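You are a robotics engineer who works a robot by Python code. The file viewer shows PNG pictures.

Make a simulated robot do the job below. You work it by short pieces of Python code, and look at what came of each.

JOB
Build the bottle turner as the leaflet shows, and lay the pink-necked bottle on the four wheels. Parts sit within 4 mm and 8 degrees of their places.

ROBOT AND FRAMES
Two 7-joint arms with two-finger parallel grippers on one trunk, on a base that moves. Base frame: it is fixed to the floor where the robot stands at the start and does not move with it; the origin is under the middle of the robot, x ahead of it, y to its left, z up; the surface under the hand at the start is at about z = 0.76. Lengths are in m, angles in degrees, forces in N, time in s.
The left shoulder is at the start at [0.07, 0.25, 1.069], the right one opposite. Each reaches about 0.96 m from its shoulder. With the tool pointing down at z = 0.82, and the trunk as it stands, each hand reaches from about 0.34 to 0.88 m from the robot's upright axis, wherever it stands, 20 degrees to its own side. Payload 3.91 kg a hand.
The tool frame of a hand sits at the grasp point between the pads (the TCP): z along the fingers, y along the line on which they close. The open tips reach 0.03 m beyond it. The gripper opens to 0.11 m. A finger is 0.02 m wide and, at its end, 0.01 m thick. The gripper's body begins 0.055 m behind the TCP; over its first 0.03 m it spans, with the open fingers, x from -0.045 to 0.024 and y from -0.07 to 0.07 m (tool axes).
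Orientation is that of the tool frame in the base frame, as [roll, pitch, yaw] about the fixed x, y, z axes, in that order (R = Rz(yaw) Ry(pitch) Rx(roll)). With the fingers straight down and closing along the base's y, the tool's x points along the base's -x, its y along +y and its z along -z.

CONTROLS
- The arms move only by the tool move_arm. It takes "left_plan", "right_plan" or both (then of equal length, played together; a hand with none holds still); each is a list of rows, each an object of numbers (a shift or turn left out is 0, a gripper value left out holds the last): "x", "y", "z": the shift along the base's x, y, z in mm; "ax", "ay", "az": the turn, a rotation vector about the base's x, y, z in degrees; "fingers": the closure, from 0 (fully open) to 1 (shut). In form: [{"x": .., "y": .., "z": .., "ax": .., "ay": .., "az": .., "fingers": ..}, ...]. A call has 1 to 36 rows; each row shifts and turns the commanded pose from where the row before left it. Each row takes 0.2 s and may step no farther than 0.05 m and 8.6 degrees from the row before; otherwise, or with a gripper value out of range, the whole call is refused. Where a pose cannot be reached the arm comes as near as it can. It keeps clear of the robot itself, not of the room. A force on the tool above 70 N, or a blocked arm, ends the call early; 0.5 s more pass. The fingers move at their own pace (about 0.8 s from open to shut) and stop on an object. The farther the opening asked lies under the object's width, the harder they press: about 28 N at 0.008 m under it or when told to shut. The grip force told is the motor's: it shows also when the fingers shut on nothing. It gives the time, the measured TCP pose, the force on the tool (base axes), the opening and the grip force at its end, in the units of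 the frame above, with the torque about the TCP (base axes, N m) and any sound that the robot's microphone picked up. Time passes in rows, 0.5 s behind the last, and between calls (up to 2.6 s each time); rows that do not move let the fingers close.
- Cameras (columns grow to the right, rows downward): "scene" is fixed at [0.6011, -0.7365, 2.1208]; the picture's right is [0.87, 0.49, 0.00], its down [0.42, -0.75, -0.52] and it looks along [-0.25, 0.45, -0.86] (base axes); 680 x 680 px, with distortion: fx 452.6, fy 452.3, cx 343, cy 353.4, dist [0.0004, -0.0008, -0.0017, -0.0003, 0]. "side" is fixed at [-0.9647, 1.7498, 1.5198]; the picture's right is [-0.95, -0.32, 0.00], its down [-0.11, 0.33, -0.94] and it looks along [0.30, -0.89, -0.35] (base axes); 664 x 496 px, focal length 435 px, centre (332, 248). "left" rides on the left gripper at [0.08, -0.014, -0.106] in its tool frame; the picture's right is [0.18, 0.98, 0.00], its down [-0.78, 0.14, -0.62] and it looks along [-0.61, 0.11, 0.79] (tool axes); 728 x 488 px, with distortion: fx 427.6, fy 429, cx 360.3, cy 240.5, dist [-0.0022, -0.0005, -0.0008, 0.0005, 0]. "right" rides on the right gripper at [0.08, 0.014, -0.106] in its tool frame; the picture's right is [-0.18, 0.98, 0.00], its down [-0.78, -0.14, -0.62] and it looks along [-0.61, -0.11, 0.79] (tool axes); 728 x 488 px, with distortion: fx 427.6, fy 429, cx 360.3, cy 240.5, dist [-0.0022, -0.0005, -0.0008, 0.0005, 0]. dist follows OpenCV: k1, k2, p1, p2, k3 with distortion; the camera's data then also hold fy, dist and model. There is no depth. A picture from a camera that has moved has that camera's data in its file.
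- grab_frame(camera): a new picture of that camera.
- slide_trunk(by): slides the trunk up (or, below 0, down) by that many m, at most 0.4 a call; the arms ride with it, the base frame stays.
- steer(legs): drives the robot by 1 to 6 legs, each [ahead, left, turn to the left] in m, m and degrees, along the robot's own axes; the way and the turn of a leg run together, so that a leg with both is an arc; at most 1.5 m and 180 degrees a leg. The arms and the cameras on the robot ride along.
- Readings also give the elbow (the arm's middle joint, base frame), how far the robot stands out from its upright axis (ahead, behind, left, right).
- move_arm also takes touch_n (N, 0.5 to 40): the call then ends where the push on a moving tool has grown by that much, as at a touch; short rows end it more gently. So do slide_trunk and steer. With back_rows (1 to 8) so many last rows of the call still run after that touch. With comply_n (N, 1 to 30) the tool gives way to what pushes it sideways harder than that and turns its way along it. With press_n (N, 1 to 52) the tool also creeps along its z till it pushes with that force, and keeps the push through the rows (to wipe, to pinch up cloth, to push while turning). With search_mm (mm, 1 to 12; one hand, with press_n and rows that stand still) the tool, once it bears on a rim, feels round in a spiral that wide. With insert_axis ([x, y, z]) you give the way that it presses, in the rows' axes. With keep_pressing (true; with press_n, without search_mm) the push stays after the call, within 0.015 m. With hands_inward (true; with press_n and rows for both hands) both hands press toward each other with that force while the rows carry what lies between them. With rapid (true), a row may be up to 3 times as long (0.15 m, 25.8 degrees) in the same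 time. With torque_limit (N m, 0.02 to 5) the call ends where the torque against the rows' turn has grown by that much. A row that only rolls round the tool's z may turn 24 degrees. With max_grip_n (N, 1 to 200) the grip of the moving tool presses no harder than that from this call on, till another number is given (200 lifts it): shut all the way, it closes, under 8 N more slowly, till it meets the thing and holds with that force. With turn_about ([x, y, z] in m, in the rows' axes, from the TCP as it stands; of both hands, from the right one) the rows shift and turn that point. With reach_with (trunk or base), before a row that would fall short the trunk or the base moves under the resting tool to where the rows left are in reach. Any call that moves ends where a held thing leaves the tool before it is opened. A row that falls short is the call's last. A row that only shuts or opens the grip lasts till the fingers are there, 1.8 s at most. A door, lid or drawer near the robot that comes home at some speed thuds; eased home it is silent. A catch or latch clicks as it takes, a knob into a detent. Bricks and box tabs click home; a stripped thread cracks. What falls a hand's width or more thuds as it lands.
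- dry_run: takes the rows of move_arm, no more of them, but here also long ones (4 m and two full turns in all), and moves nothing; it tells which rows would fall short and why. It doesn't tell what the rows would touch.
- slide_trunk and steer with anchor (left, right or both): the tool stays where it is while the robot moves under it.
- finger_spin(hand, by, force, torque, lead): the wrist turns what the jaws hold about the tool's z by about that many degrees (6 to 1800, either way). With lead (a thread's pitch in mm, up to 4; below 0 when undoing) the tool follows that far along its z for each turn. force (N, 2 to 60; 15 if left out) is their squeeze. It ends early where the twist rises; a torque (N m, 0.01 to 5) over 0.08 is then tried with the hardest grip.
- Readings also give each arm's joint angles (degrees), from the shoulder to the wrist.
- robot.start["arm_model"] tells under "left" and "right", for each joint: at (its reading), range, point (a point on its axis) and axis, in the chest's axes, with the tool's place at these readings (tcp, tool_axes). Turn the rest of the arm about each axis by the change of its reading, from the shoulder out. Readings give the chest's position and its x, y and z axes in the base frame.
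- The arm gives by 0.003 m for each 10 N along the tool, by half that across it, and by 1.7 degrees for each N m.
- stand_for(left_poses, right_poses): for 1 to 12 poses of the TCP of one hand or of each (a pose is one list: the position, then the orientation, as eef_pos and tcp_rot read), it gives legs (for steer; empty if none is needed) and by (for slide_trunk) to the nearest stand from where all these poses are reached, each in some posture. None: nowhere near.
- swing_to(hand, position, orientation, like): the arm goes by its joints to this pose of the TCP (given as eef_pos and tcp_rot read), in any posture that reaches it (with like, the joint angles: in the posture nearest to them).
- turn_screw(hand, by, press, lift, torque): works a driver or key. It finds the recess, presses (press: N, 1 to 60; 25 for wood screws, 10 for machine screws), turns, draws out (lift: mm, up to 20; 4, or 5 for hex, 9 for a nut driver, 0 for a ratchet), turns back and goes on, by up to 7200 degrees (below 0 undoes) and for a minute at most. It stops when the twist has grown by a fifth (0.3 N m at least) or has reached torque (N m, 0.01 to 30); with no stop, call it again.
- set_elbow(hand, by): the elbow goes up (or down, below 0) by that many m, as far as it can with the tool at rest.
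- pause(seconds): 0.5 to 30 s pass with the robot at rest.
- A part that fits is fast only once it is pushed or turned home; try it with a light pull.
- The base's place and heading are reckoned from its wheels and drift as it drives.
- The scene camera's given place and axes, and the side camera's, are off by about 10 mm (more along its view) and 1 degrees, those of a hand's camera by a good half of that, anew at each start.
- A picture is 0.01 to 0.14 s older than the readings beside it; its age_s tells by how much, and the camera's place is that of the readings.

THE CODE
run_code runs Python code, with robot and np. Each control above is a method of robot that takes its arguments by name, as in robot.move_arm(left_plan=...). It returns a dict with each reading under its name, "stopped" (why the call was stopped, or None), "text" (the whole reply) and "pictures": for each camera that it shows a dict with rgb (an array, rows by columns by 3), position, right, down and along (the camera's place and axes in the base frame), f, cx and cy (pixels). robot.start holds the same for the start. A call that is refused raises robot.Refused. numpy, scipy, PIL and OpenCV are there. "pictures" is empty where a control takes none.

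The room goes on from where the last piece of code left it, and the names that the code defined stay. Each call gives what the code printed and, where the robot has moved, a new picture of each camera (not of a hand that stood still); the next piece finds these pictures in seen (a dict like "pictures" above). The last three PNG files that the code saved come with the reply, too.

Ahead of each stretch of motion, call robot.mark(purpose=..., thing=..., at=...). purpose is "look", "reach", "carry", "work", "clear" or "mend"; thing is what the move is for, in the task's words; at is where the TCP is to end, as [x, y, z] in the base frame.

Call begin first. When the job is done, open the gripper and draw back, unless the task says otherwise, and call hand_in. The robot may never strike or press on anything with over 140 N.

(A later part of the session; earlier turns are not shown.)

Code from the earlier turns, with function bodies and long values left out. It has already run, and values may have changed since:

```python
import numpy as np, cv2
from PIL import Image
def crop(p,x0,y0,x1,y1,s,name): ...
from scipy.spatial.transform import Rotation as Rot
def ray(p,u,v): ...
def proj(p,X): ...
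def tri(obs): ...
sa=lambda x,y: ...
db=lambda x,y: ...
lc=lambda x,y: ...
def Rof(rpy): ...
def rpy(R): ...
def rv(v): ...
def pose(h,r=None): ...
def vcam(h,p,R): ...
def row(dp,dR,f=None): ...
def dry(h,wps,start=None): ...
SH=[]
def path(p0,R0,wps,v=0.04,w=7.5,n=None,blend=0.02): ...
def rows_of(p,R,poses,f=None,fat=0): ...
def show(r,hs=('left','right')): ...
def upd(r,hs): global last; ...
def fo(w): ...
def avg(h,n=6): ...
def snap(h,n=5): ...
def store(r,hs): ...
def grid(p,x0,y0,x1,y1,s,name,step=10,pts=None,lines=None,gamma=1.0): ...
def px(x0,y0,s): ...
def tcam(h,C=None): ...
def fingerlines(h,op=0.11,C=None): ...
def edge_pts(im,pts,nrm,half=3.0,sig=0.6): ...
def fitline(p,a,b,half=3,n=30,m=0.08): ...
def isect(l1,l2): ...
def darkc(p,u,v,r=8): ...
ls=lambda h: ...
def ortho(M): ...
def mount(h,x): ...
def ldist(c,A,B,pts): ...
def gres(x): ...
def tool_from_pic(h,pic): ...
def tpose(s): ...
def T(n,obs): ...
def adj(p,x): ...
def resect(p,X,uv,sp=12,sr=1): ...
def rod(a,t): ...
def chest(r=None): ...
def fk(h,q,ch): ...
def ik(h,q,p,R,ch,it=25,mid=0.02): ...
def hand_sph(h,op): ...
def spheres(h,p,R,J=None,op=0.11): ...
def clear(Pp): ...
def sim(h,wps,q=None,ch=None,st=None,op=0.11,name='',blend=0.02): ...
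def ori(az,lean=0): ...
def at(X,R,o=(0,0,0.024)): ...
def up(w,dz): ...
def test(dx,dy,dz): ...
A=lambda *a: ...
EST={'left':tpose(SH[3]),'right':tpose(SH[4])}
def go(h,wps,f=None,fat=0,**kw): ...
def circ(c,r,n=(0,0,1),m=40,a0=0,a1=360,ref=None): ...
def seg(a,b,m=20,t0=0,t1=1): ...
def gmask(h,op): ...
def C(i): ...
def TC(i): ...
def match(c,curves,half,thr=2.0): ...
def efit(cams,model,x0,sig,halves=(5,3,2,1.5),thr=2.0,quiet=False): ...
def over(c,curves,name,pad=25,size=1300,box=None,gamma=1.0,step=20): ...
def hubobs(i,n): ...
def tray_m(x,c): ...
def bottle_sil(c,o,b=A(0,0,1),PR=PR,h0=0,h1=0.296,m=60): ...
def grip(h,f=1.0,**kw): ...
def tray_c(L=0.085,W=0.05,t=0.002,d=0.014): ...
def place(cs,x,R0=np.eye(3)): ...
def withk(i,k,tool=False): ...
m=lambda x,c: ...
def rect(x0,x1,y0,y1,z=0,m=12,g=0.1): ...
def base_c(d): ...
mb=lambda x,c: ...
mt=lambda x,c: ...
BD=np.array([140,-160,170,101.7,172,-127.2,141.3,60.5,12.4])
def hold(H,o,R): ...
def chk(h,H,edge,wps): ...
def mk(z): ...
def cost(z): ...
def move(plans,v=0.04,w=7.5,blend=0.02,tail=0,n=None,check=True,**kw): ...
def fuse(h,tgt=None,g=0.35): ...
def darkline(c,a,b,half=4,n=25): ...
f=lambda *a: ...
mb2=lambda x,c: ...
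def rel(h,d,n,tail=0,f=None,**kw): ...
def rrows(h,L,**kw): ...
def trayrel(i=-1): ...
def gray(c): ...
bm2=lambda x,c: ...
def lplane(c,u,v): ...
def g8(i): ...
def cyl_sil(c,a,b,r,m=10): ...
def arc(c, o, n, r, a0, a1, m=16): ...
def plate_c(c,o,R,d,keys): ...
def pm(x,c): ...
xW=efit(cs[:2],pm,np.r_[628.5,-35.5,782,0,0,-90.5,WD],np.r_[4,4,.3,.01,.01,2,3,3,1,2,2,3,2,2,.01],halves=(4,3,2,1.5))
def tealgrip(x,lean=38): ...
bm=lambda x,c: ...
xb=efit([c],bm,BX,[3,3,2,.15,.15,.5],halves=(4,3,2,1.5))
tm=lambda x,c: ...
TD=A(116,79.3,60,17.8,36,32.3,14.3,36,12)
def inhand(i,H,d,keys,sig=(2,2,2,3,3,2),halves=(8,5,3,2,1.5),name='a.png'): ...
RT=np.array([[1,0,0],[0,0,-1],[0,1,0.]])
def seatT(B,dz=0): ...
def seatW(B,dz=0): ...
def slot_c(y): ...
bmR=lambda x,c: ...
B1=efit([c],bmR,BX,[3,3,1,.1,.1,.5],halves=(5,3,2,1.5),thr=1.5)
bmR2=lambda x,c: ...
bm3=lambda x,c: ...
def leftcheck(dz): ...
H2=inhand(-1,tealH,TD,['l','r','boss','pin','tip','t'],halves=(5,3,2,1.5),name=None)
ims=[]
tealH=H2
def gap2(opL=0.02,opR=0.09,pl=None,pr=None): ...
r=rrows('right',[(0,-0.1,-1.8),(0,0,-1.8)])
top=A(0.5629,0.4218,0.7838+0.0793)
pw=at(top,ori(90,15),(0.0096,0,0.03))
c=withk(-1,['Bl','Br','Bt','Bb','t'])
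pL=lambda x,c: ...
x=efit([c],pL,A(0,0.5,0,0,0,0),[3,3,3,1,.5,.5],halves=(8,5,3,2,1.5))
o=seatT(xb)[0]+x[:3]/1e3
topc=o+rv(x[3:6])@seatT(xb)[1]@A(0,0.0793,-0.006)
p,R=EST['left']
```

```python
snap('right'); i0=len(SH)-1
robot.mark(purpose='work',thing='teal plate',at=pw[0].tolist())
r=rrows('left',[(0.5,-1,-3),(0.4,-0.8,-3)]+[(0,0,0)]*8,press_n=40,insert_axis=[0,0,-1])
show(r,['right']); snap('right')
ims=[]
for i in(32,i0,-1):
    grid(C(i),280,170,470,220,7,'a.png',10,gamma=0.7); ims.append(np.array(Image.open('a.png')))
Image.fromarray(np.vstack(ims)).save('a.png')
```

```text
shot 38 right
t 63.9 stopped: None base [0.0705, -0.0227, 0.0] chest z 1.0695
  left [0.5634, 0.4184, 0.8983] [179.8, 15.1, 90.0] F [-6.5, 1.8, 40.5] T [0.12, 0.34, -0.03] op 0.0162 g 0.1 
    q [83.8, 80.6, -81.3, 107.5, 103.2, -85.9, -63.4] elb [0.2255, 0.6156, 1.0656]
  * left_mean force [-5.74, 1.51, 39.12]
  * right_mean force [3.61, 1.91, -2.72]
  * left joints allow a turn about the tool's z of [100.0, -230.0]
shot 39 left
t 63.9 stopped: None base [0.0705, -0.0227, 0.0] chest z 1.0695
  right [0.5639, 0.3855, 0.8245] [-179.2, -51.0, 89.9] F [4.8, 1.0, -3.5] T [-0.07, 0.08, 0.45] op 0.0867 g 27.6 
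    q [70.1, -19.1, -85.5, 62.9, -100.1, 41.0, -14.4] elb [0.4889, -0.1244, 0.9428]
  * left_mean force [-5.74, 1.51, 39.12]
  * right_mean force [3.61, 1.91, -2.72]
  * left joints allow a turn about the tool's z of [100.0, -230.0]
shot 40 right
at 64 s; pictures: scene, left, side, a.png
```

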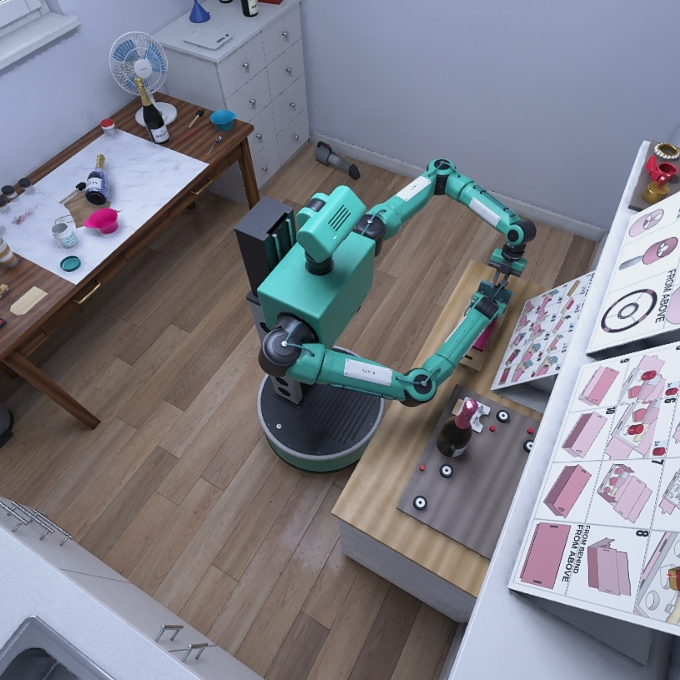

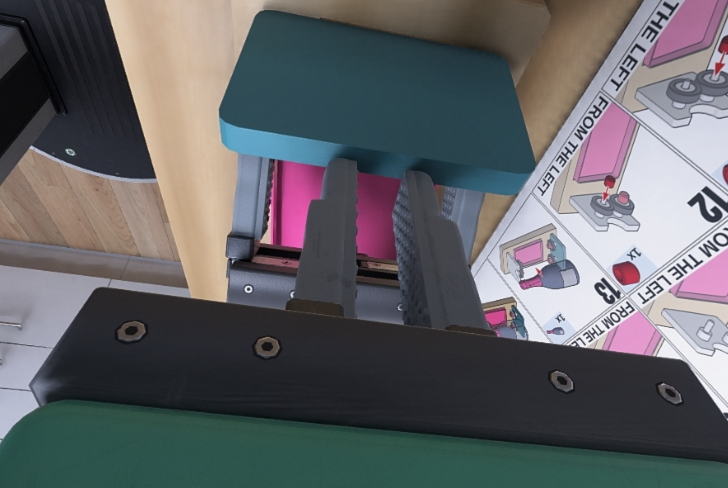

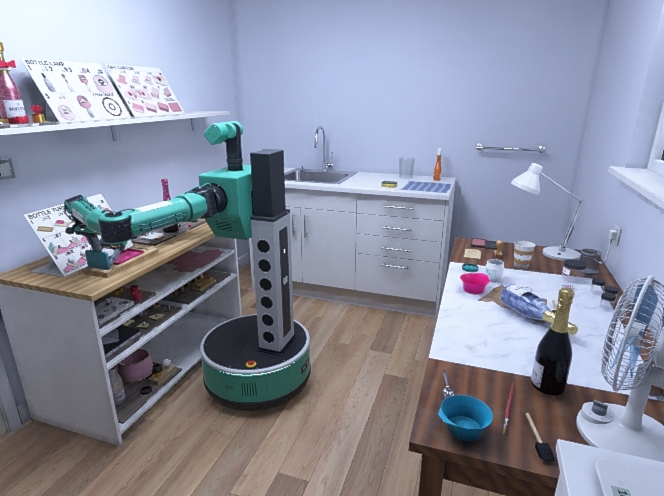

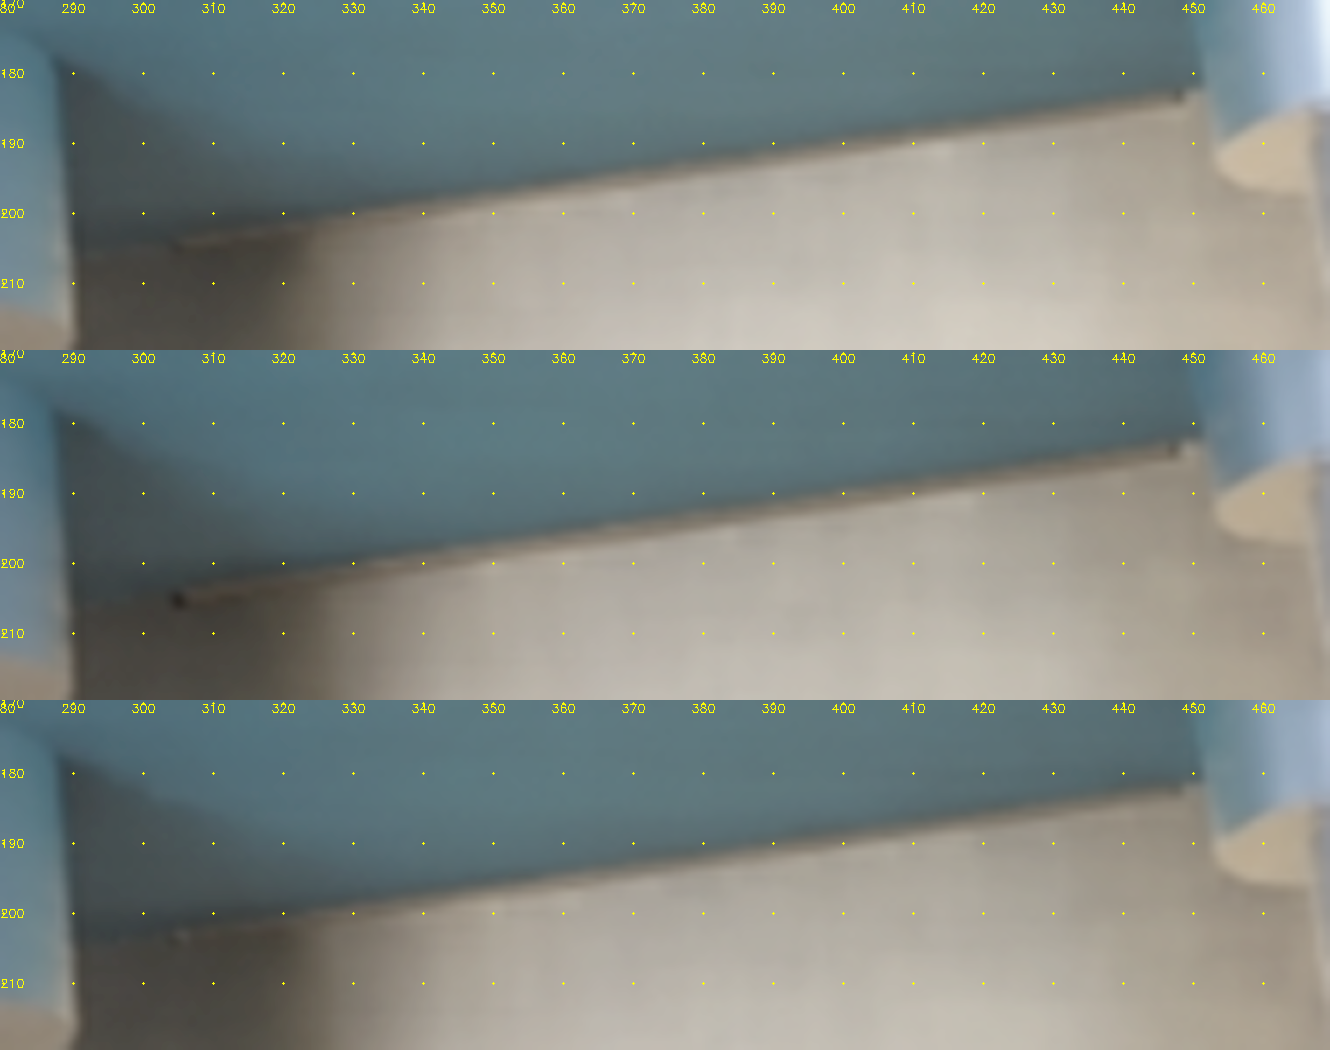

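```python
r=rrows('left',[(0,0,7),(0,0,8),(0,0,8),(0,0,5)])
show(r,['right'])
r=rrows('right',[(0,0,1.2),(0,0,1.2),(0,0,0),(0,0,0),(0,0,0)])
ims=[]
for i in(40,-1):
    grid(C(i),280,170,470,220,7,'a.png',10,gamma=0.7); ims.append(np.array(Image.open('a.png')))
Image.fromarray(np.vstack(ims)).save('a.png')
```

```text
t 65.1 stopped: None base [0.0706, -0.0227, 0.0] chest z 1.0688
  left [0.5637, 0.4184, 0.9076] [179.9, 15.2, 90.1] F [-0.3, -0.5, -0.3] T [0.03, 0.02, -0.03] op 0.0162 g 0.0 
    q [84.4, 80.6, -79.9, 108.0, 103.8, -87.5, -62.4] elb [0.2225, 0.617, 1.0666]
  * left joints allow a turn about the tool's z of [110.0, -230.0]
shot 41 left
   left err mm [ -0.2  -0.2 -17.2] deg [-0.15  0.15  0.06]
t 65.1 stopped: None base [0.0706, -0.0227, 0.0] chest z 1.0688
  right [0.5649, 0.3866, 0.8244] [-179.1, -51.1, 89.6] F [0.3, -0.8, -1.4] T [-0.08, 0.0, 0.05] op 0.0867 g 27.8 
    q [70.4, -18.8, -85.6, 63.8, -100.7, 41.0, -13.3] elb [0.4921, -0.1267, 0.9454]
  * left joints allow a turn about the tool's z of [110.0, -230.0]
t 66.2 stopped: None base [0.0705, -0.0226, 0.0] chest z 1.0688
  right [0.5644, 0.3864, 0.8264] [-179.0, -51.1, 89.6] F [0.1, -0.1, -1.1] T [-0.04, -0.01, 0.03] op 0.0867 g 27.7 
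    q [70.5, -18.7, -85.4, 64.0, -100.6, 41.1, -13.3] elb [0.4902, -0.127, 0.9489]
  * left_mean force [0.11, 0.02, -0.04]
  * right_mean force [-0.39, -0.17, -0.74]
  * right joints allow a turn about the tool's z of [140.0, -160.0]
shot 42 right
   right err mm [-0.6  0.4  0.7] deg [ 0.05 -0.01  0.02]
at 66 s; pictures: scene, left, side, a.png
```

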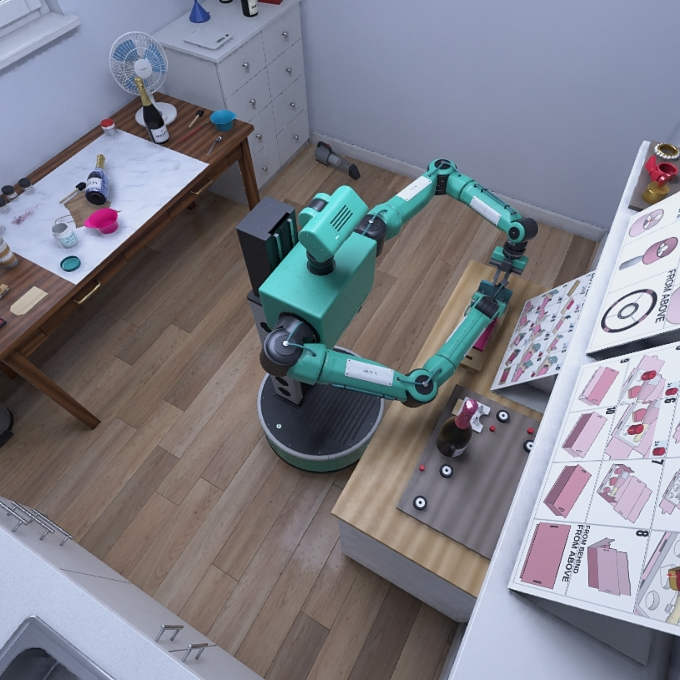

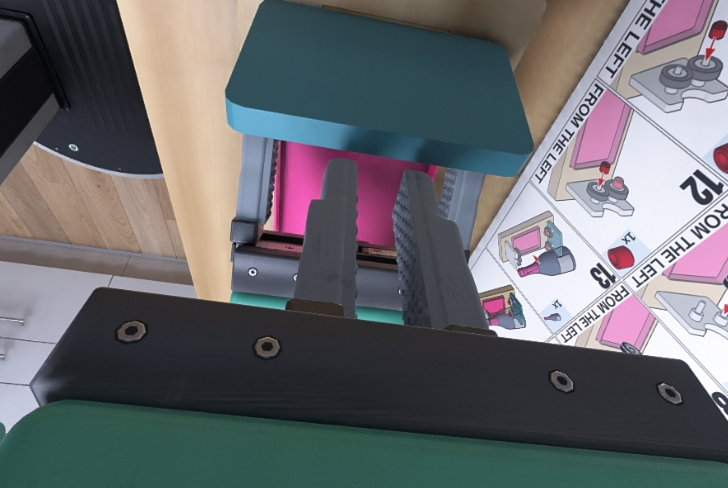

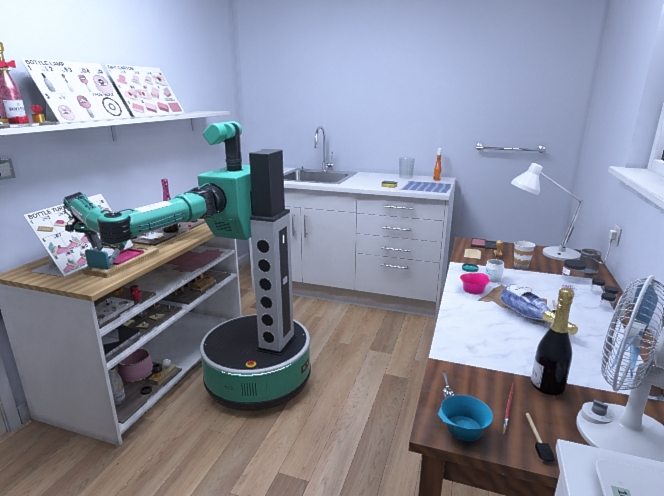

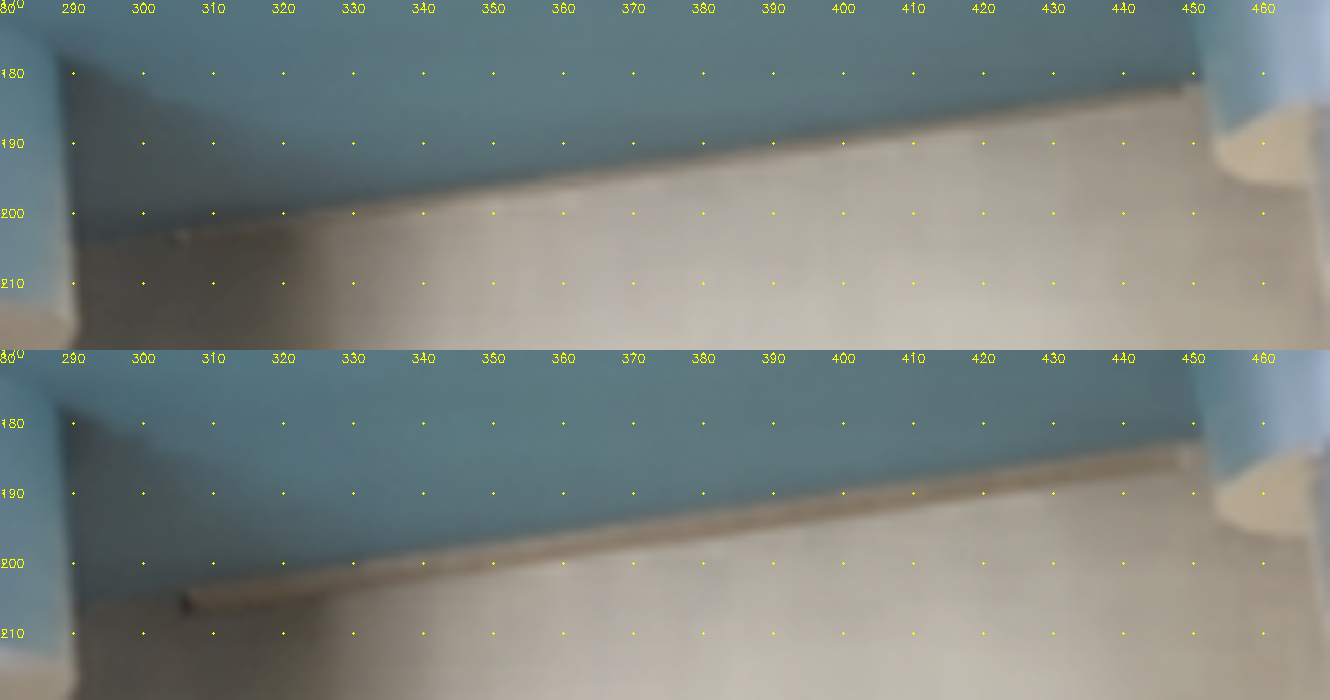

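```python
c=C(24); y1=(BD[6]+BD[8]/2)/1e3
grid(c,325,195,450,250,11,'a.png',0,lines=[proj(c,k) for k in place([seg([x0,y1,-d],[x0+.012,y1,-d]) for x0,d in((-.025,0),(-.025,.014),(-.012,.016),(0.001,.018),(.014,.020))],B1)],gamma=0.7)
ims=[]
for i in(28,30,40):
    grid(C(i),285,172,465,216,8,'b.png',0,gamma=0.7); ims.append(np.array(Image.open('b.png')))
grid(C(39),290,5,470,55,8,'b.png',0,gamma=0.5); ims.append(np.array(Image.open('b.png')))
Image.fromarray(np.vstack(ims)).save('b.png')
x=efit([c],lambda x,c:place(rect(-x[6]/2e3,x[6]/2e3,(BD[6]-x[7]/2)/1e3,(BD[6]+x[7]/2)/1e3,m=30)+[seg([-.02,(BD[6]+x[7]/2)/1e3,-x[8]/1e3],[.028,(BD[6]+x[7]/2)/1e3,-x[8]/1e3])],x),np.r_[B1,60.5,12.4,17],[2,2,.01,.01,.01,.5,1,1,3],halves=(2,1.5),thr=1)
c=withk(23,['tb','t1','t2','b','l','r','t','Bt']); x=efit([c],lambda x,c:plate_c(c,A(-0.0152,0,0.0515),ortho(np.array([[0.0077,0.7862,-0.6179],[1,-0.0079,0.0024],[-0.003,-0.6179,-0.7862]])),x,c['k']),TD,[1,1,1,1,.01,.01,.01,.01,1],halves=(3,2,1.5))
im=SH[3]['pic']['rgb'][::-1,::-1]; crop(im,210,215,510,330,5,'c.png')
```

```text
fit [563.89 282.23 783.23   0.    -0.01   0.41  60.57  12.64  17.43] sd [0.44 0.06 0.01 0.01 0.01 0.18 0.11 0.11 0.47] n 140 med px 0.07
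fit [116.   79.3  60.   17.8  36.   32.3  14.3  36.   12. ] sd [1.   1.   1.   1.   0.01 0.01 0.01 0.01 1.  ] n 0 med px -1.00
at 66 s; pictures: a.png, b.png, c.png
```

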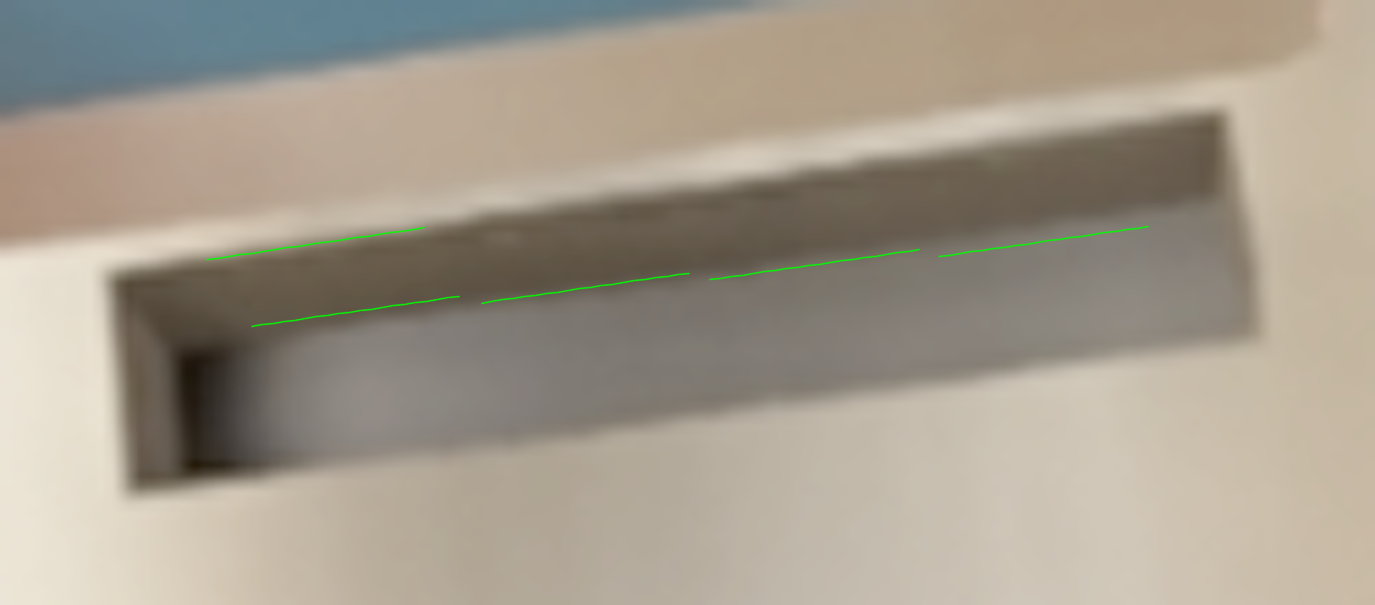

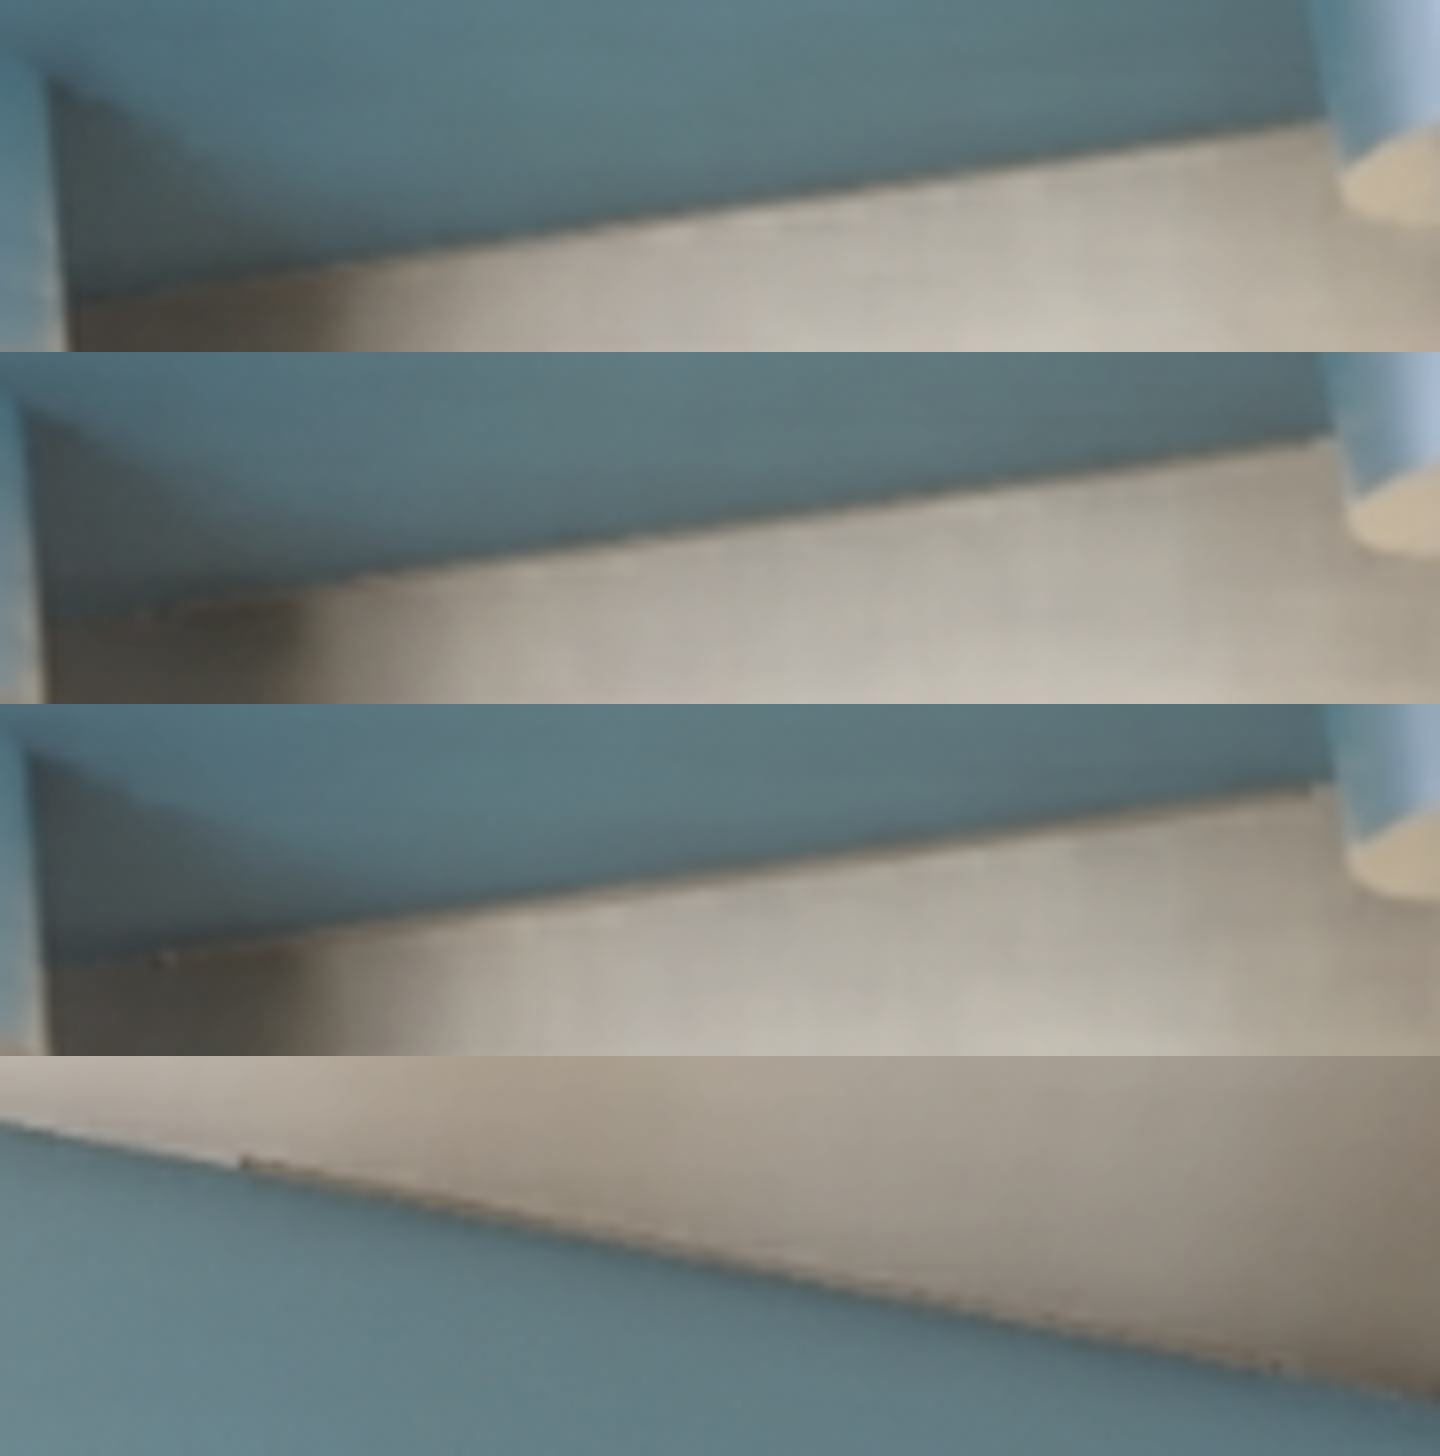

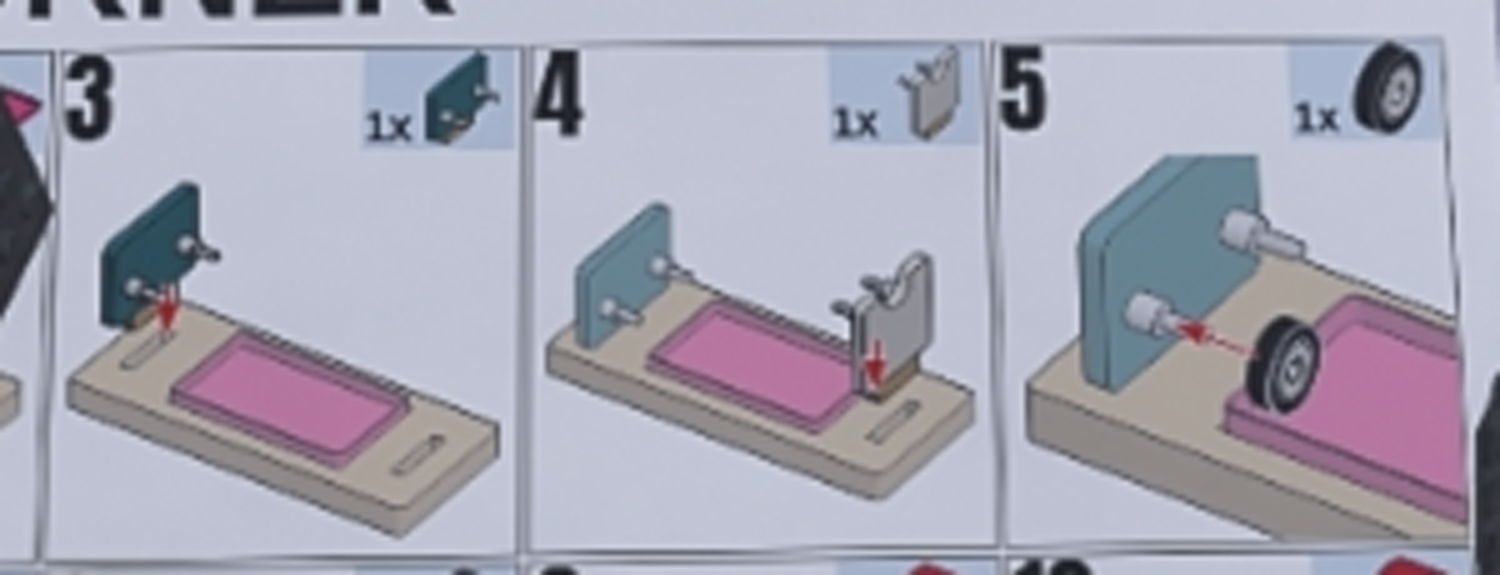

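```python
def both(LL,RR,**kw):
    mk=lambda L:[row(A(*d[:3])/1e3,rv(d[3:6]) if len(d)>3 else np.eye(3)) for d in L]
    r=upd(robot.move_arm(left_plan=mk(LL),right_plan=mk(RR),**kw),['left','right']); fuse('left'); fuse('right'); return r
r=both([(0,0,d) for d in(3,6,6,3,0,-1,-1,-1,-2,-3,-4,-5,-4,-2)],[(0,0,d) for d in(3,6,6,3,0,-1,-1,-1,-2,-3,-4,-4,-3,-1.8)],touch_n=12)
if not r['stopped']:
    r=rrows('left',[(0,0.8,-2),(0,0.7,-2)]+[(0,0,0)]*5,press_n=30,insert_axis=[0,0,-1])
    r=rrows('left',[(0,0,7),(0,0,8),(0,0,7)])
    r=rrows('right',[(0,0,1.3),(0,0,1.3),(0,0,0),(0,0,0),(0,0,0)])
    grid(C(-1),280,170,470,220,7,'a.png',10,gamma=0.7)
```

```text
t 69.4 stopped: None base [0.0705, -0.0227, 0.0] chest z 1.0689
  left [0.5643, 0.4193, 0.9027] [179.9, 15.2, 90.1] F [-0.2, -0.6, 0.6] T [0.02, 0.01, -0.01] op 0.0162 g 0.1 
    q [83.2, 80.6, -79.4, 108.0, 103.4, -87.0, -62.6] elb [0.2217, 0.618, 1.066]
  right [0.5642, 0.386, 0.8238] [-179.0, -51.2, 89.7] F [0.3, -0.1, -0.1] T [0.06, -0.02, -0.01] op 0.0867 g 27.9 
    q [70.3, -18.7, -85.6, 63.9, -100.7, 40.8, -13.3] elb [0.491, -0.1272, 0.9466]
  * left joints allow a turn about the tool's z of [110.0, -230.0]
  * right joints allow a turn about the tool's z of [140.0, -160.0]
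shot 43 left
shot 44 right
t 70.9 stopped: None base [0.0705, -0.0227, 0.0] chest z 1.0691
  left [0.5644, 0.4194, 0.8988] [179.9, 15.3, 89.9] F [-2.6, -1.3, 29.3] T [0.0, 0.21, -0.03] op 0.0162 g 0.0 
    q [82.2, 80.6, -79.4, 107.5, 103.2, -86.1, -63.4] elb [0.2234, 0.6168, 1.0595]
  * left_mean force [-2.31, -1.18, 29.03]
  * right_mean force [3.21, 3.12, 0.17]
  * left joints allow a turn about the tool's z of [100.0, -230.0]
shot 45 left
t 72.0 stopped: None base [0.0706, -0.0227, 0.0] chest z 1.0695
  left [0.5646, 0.4199, 0.9077] [-180.0, 15.2, 90.0] F [0.8, -0.5, -0.1] T [-0.02, 0.0, 0.0] op 0.0162 g 0.1 
    q [82.9, 80.7, -78.4, 107.9, 103.6, -87.7, -62.7] elb [0.2252, 0.6204, 1.0638]
  * left joints allow a turn about the tool's z of [110.0, -230.0]
shot 46 left
   left err mm [ -0.8   1.2 -12.5] deg [0.11 0.11 0.02]
t 73.1 stopped: None base [0.0705, -0.0226, 0.0] chest z 1.0695
  right [0.5638, 0.3862, 0.8278] [-179.0, -51.0, 89.5] F [-2.2, -0.3, -0.6] T [-0.05, 0.05, 0.03] op 0.0867 g 27.7 
    q [70.5, -18.7, -85.4, 63.9, -100.4, 41.1, -13.4] elb [0.4914, -0.1266, 0.9502]
  * left_mean force [-0.08, -0.12, 0.24]
  * right_mean force [-1.23, 0.64, -1.42]
  * right joints allow a turn about the tool's z of [140.0, -160.0]
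shot 47 right
   right err mm [-0.8  0.1  0.1] deg [-0.13  0.04 -0.12]
at 73 s; pictures: scene, side, a.png
```

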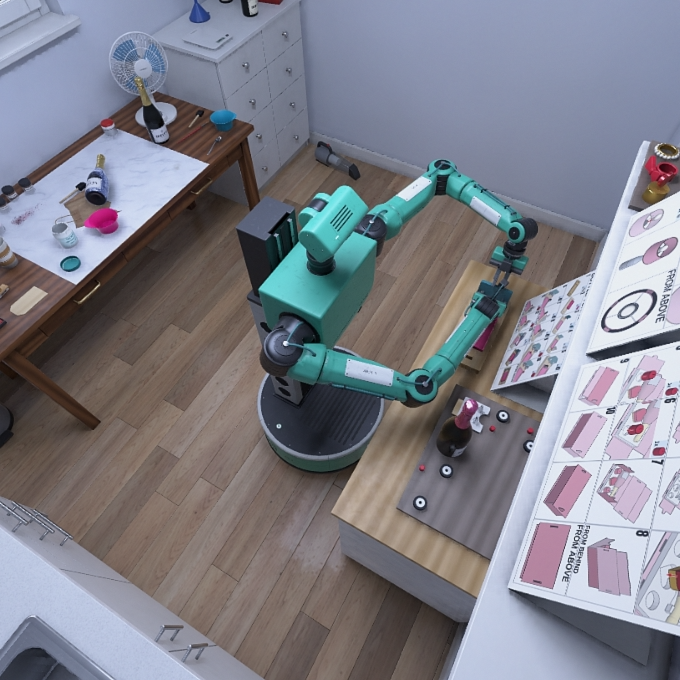

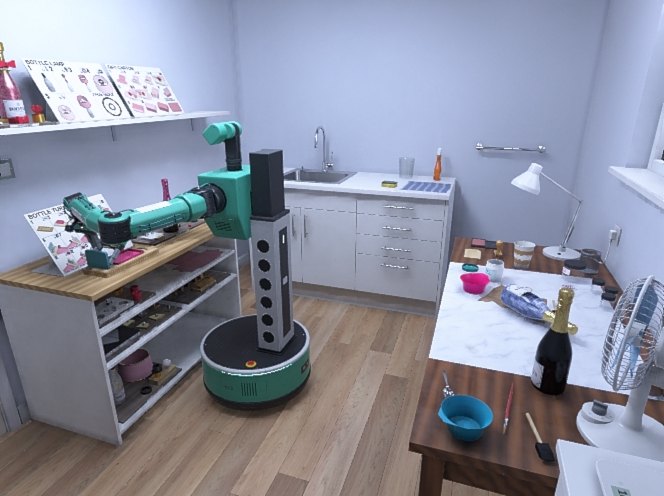

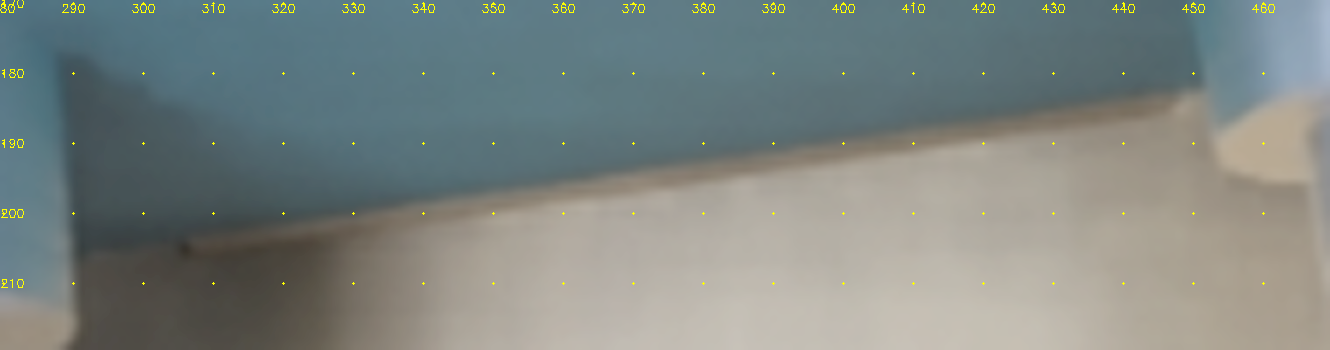

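```python
r=rrows('right',[(-0.3,0,-2.2),(0,0,-1.8)])
ZM=0.770
def pickpose(X,az,lean=35,h=0.0012,d=0.0006):
    u=A(np.cos(np.radians(az)),np.sin(np.radians(az)),0)
    return at(A(X[0],X[1],X[2]+h)+d*u,ori(az,lean),(0.0096,0,0.03))
g1=pickpose(A(0.6434,-0.368,ZM),150)
p,R=EST['right']
wR=[(p+[0,-0.04,0.035],R),(A(0.475,0.08,0.90),ori(105,-25)),(A(0.475,-0.2,0.89),ori(130,10)),(A(0.55,-0.33,0.865),ori(147,30)),up(g1,0.035)]
sim('right',wR+[g1],op=0.1); print(dry('right',wR+[g1])['text'])
robot.mark(purpose='clear',thing='teal plate',at=wR[0][0].tolist())
grip('right',fo(0.104))
```

```text
t 73.6 stopped: None base [0.0706, -0.0227, 0.0] chest z 1.0696
  right [0.5634, 0.3855, 0.8238] [-179.1, -51.3, 89.6] F [1.9, 1.0, 2.4] T [0.12, 0.07, 0.0] op 0.0867 g 27.1 
    q [70.2, -18.6, -85.6, 64.1, -100.7, 40.7, -13.3] elb [0.4925, -0.1304, 0.9447]
  * right joints allow a turn about the tool's z of [140.0, -160.0]
shot 48 right
   right err mm [ 0.2 -0.7  0.7] deg [ 0.17 -0.06 -0.09]
         r q [  93   60 -113  120 -135   76  -78] elb [ 0.36 -0.61  1.08] err 0/0 {'bot': 40, 'leaf': 80, 'tab': 6, 'shelf': 285}
every row is in reach
t 74.2 stopped: None base [0.0706, -0.0227, 0.0] chest z 1.0695
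  right [0.5629, 0.3863, 0.822] [-179.2, -51.0, 89.7] F [0.9, 0.3, 0.8] T [0.0, 0.0, 0.01] op 0.1036 g 0.0 
    q [70.3, -18.8, -85.8, 63.7, -100.8, 40.8, -13.3] elb [0.4914, -0.1267, 0.9465]
  * left_mean force [-0.09, 0.35, 0.04]
  * right_mean force [0.59, -0.02, 1.24]
  * right joints allow a turn about the tool's z of [140.0, -160.0]
shot 49 right
   right err mm [-0.7 -0.  -0.8] deg [-0.24 -0.13 -0.06]
at 74 s; pictures: scene, right, side
```

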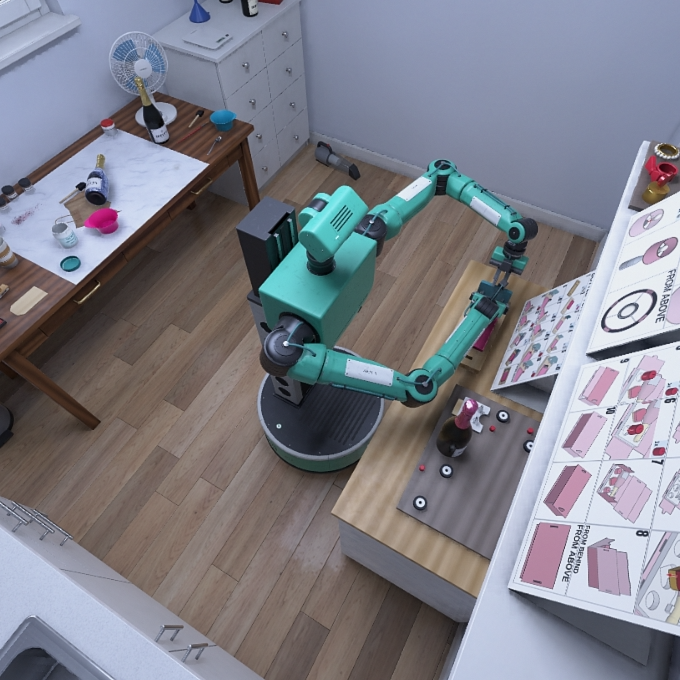

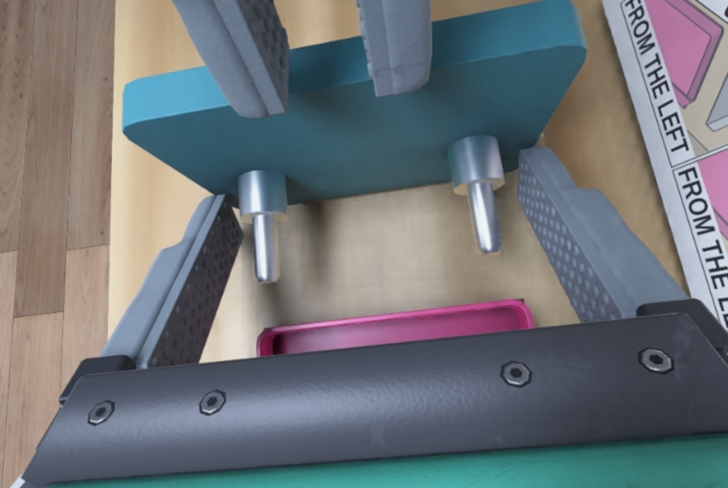

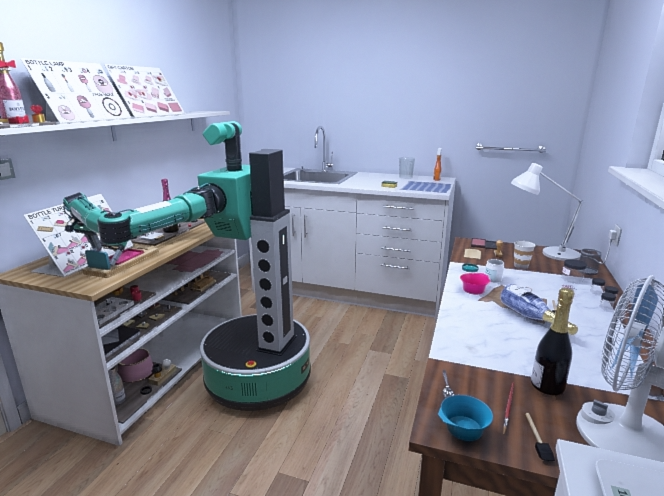

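```python
H2=inhand(-1,tealH,TD,['l','r','boss','pin','tip','t'],halves=(8,5,3,2,1.5),name=None); p,R=EST['right']
tealW=(p+R@H2[0],R@H2[1]); print('teal',tealW[0],Rot.from_matrix(tealW[1]@RT.T).as_rotvec(degrees=True))
robot.mark(purpose='reach',thing='wheel',at=g1[0].tolist())
go('right',wR,f=fo(0.056),fat=0.3)
WD=A(96,84.7,60,17.8,21.5,57,14.3,36,12)
def whitegrip(x,lean=-38):
    R=rv(x[3:6]); o=x[:3]/1e3; u=R[:,1]; az=np.degrees(np.arctan2(-u[1],-u[0]))
    return at(o+R@A(0,0.058,-0.0105),ori(az,lean),(-0.0096,0,0.03))
wg=whitegrip(xW); p,R=EST['left']
wL=[(p+[0,-0.01,0.03],R),(A(0.575,0.2,0.93),ori(125,0)),(A(0.63,0.03,0.89),ori(165,-22)),up(wg,0.05)]
sim('left',wL+[wg],op=0.11); print(dry('left',wL+[wg])['text'])
```

```text
fit [ 1.51 -0.22 -1.23 -0.07 -0.17 -0.05] sd [0.14 0.12 0.1  0.19 0.13 0.1 ] n 125 med px 0.19
teal [0.5627 0.4169 0.7846] [0.3556 0.1219 0.3386]
t 80.0 stopped: None base [0.0705, -0.0227, 0.0] chest z 1.0701
  right [0.6353, -0.3622, 0.8353] [-179.8, 35.0, 150.6] F [0.5, 1.0, 0.0] T [-0.01, 0.0, 0.01] op 0.0564 g 0.1 
    q [95.2, 61.0, -109.3, 122.5, -131.7, 79.7, -80.9] elb [0.3512, -0.6154, 1.0824]
  * right joints allow a turn about the tool's z of [300.0, -100.0]
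shot 50 right
   right err mm [-0.1  0.2 -0.7] deg [-0.2   0.13  0.47]
         l q [  87   -3 -110   41  129 -103   42] elb [0.54 0.19 1.04] err 0/0 {'bot': 26, 'leaf': 31, 'tab': 6, 'shelf': 204}
every row is in reach
at 80 s; pictures: scene, right, side
```

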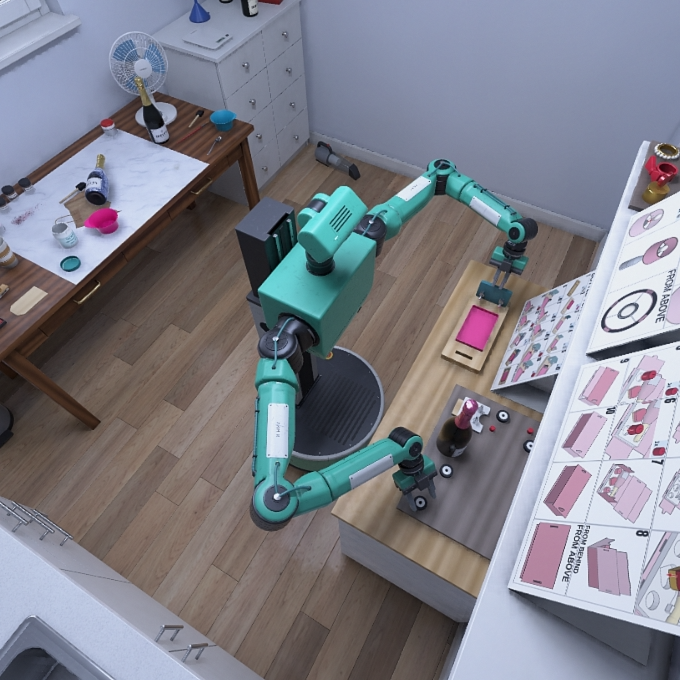

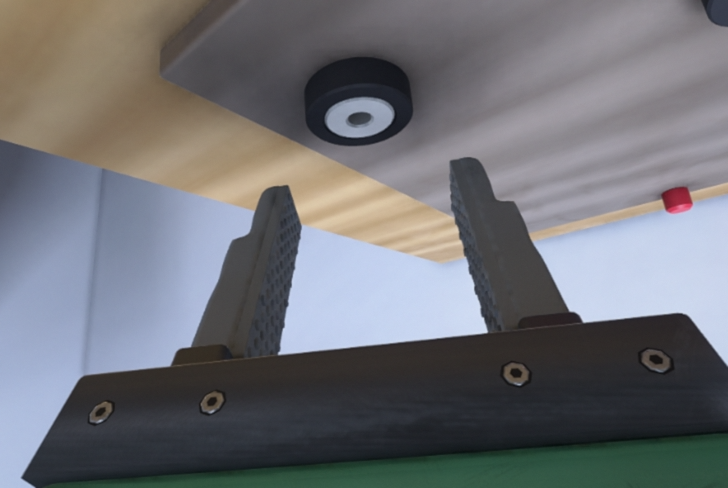

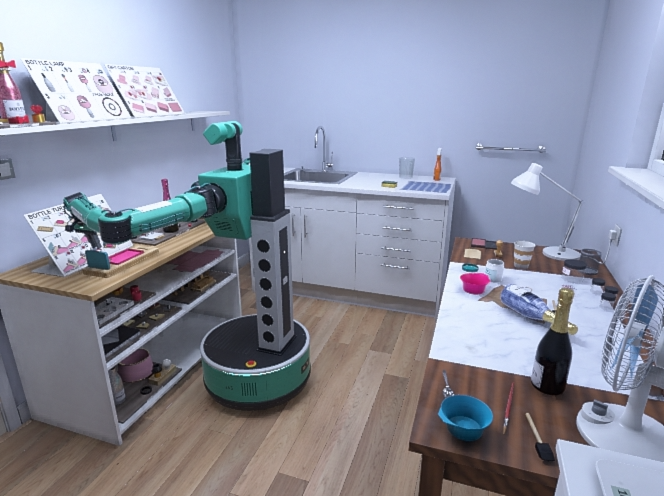

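```python
def whitegrip(x,lean=-38):
    R=rv(x[3:6]); o=x[:3]/1e3; u=R[:,1]; az=np.degrees(np.arctan2(-u[1],-u[0]))
    return at(o+R@A(0,0.043,-0.0105),ori(az,lean),(-0.0096,0,0.03))
wg=whitegrip(xW); p,R=EST['left']
wL=[(p+[0,-0.01,0.025],R),(A(0.575,0.19,0.90),ori(115,-2)),(A(0.635,0.02,0.885),ori(165,-22)),up(wg,0.05)]
sim('left',wL+[wg],op=0.11)
robot.mark(purpose='reach',thing='white plate',at=wg[0].tolist())
go('left',wL[:2],f=0,fat=0.25)
c=C(-1)
bmW=lambda x,c:place(slot_c(BD[5])+[seg([-.07,-.15,0],[-.07,-.06,0],20),seg([.07,-.15,0],[.07,-.06,0],20),seg([-.06,-.16,0],[.06,-.16,0],24)],x)
BD[7:9]=60.6,12.65
B2=efit([c],bmW,A(564,281,783.5,0,0,0.35),[3,3,2,.15,.15,.5],halves=(6,4,3,2,1.5),thr=1.5); over(c,bmW(B2,c),'a.png',size=1000)
go('left',wL[2:])
c=withk(-1,['l','r','tl','tr','b','tb','t1','t2','boss'])
xW2=efit([c],pm,np.r_[xW[:6],WD],np.r_[3,3,1,.2,.2,1,1,1,.01,.01,.5,1,.01,.01,.01],halves=(8,5,3,2,1.5)); over(c,pm(xW2,c),'b.png',size=1000)
```

```text
l q [  86    0 -106   47  125 -103   46] elb [0.54 0.21 1.04] err 0/0 {'bot': 18, 'leaf': 33, 'tab': 6, 'shelf': 214}
t 82.6 stopped: None base [0.0705, -0.0227, 0.0] chest z 1.0664
  left [0.5768, 0.1886, 0.8984] [179.7, -1.9, 115.0] F [-0.1, -0.6, 0.4] T [0.0, 0.0, 0.03] op 0.1097 g 0.1 
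    q [87.7, 49.3, -83.4, 116.9, 90.5, -96.9, 2.4] elb [0.4126, 0.5171, 1.059]
  * left joints allow a turn about the tool's z of [170.0, -170.0]
shot 51 left
   left err mm [ 1.7 -1.4 -0.9] deg [ 0.09 -0.3  -0.12]
fit [563.91 281.11 783.86  -0.07   0.05   0.46] sd [0.28 0.13 0.35 0.13 0.14 0.13] n 101 med px 0.08
t 86.0 stopped: None base [0.0705, -0.0227, 0.0] chest z 1.0692
  left [0.6837, -0.0367, 0.8499] [179.9, -38.0, -179.8] F [-0.9, 0.2, -0.6] T [-0.01, 0.01, 0.02] op 0.1097 g 0.1 
    q [84.5, 3.3, -90.8, 51.6, 115.8, -110.3, 52.9] elb [0.5391, 0.2278, 1.0297]
  * left joints allow a turn about the tool's z of [220.0, -140.0]
shot 52 left
   left err mm [ 0.6 -0.7 -1.3] deg [0.08 0.07 0.03]
fit [629.5  -35.33 781.97  -0.01   0.07 -89.85  96.37  85.16  60.    17.8   21.55  57.    14.3   36.    12.  ] sd [0.17 0.07 0.45 0.17 0.06 0.07 0.25 0.24 0.01 0.01 0.08 0.19 0.01 0.01 0.01] n 159 med px 0.15
at 86 s; pictures: scene, left, side, a.png, b.png
```

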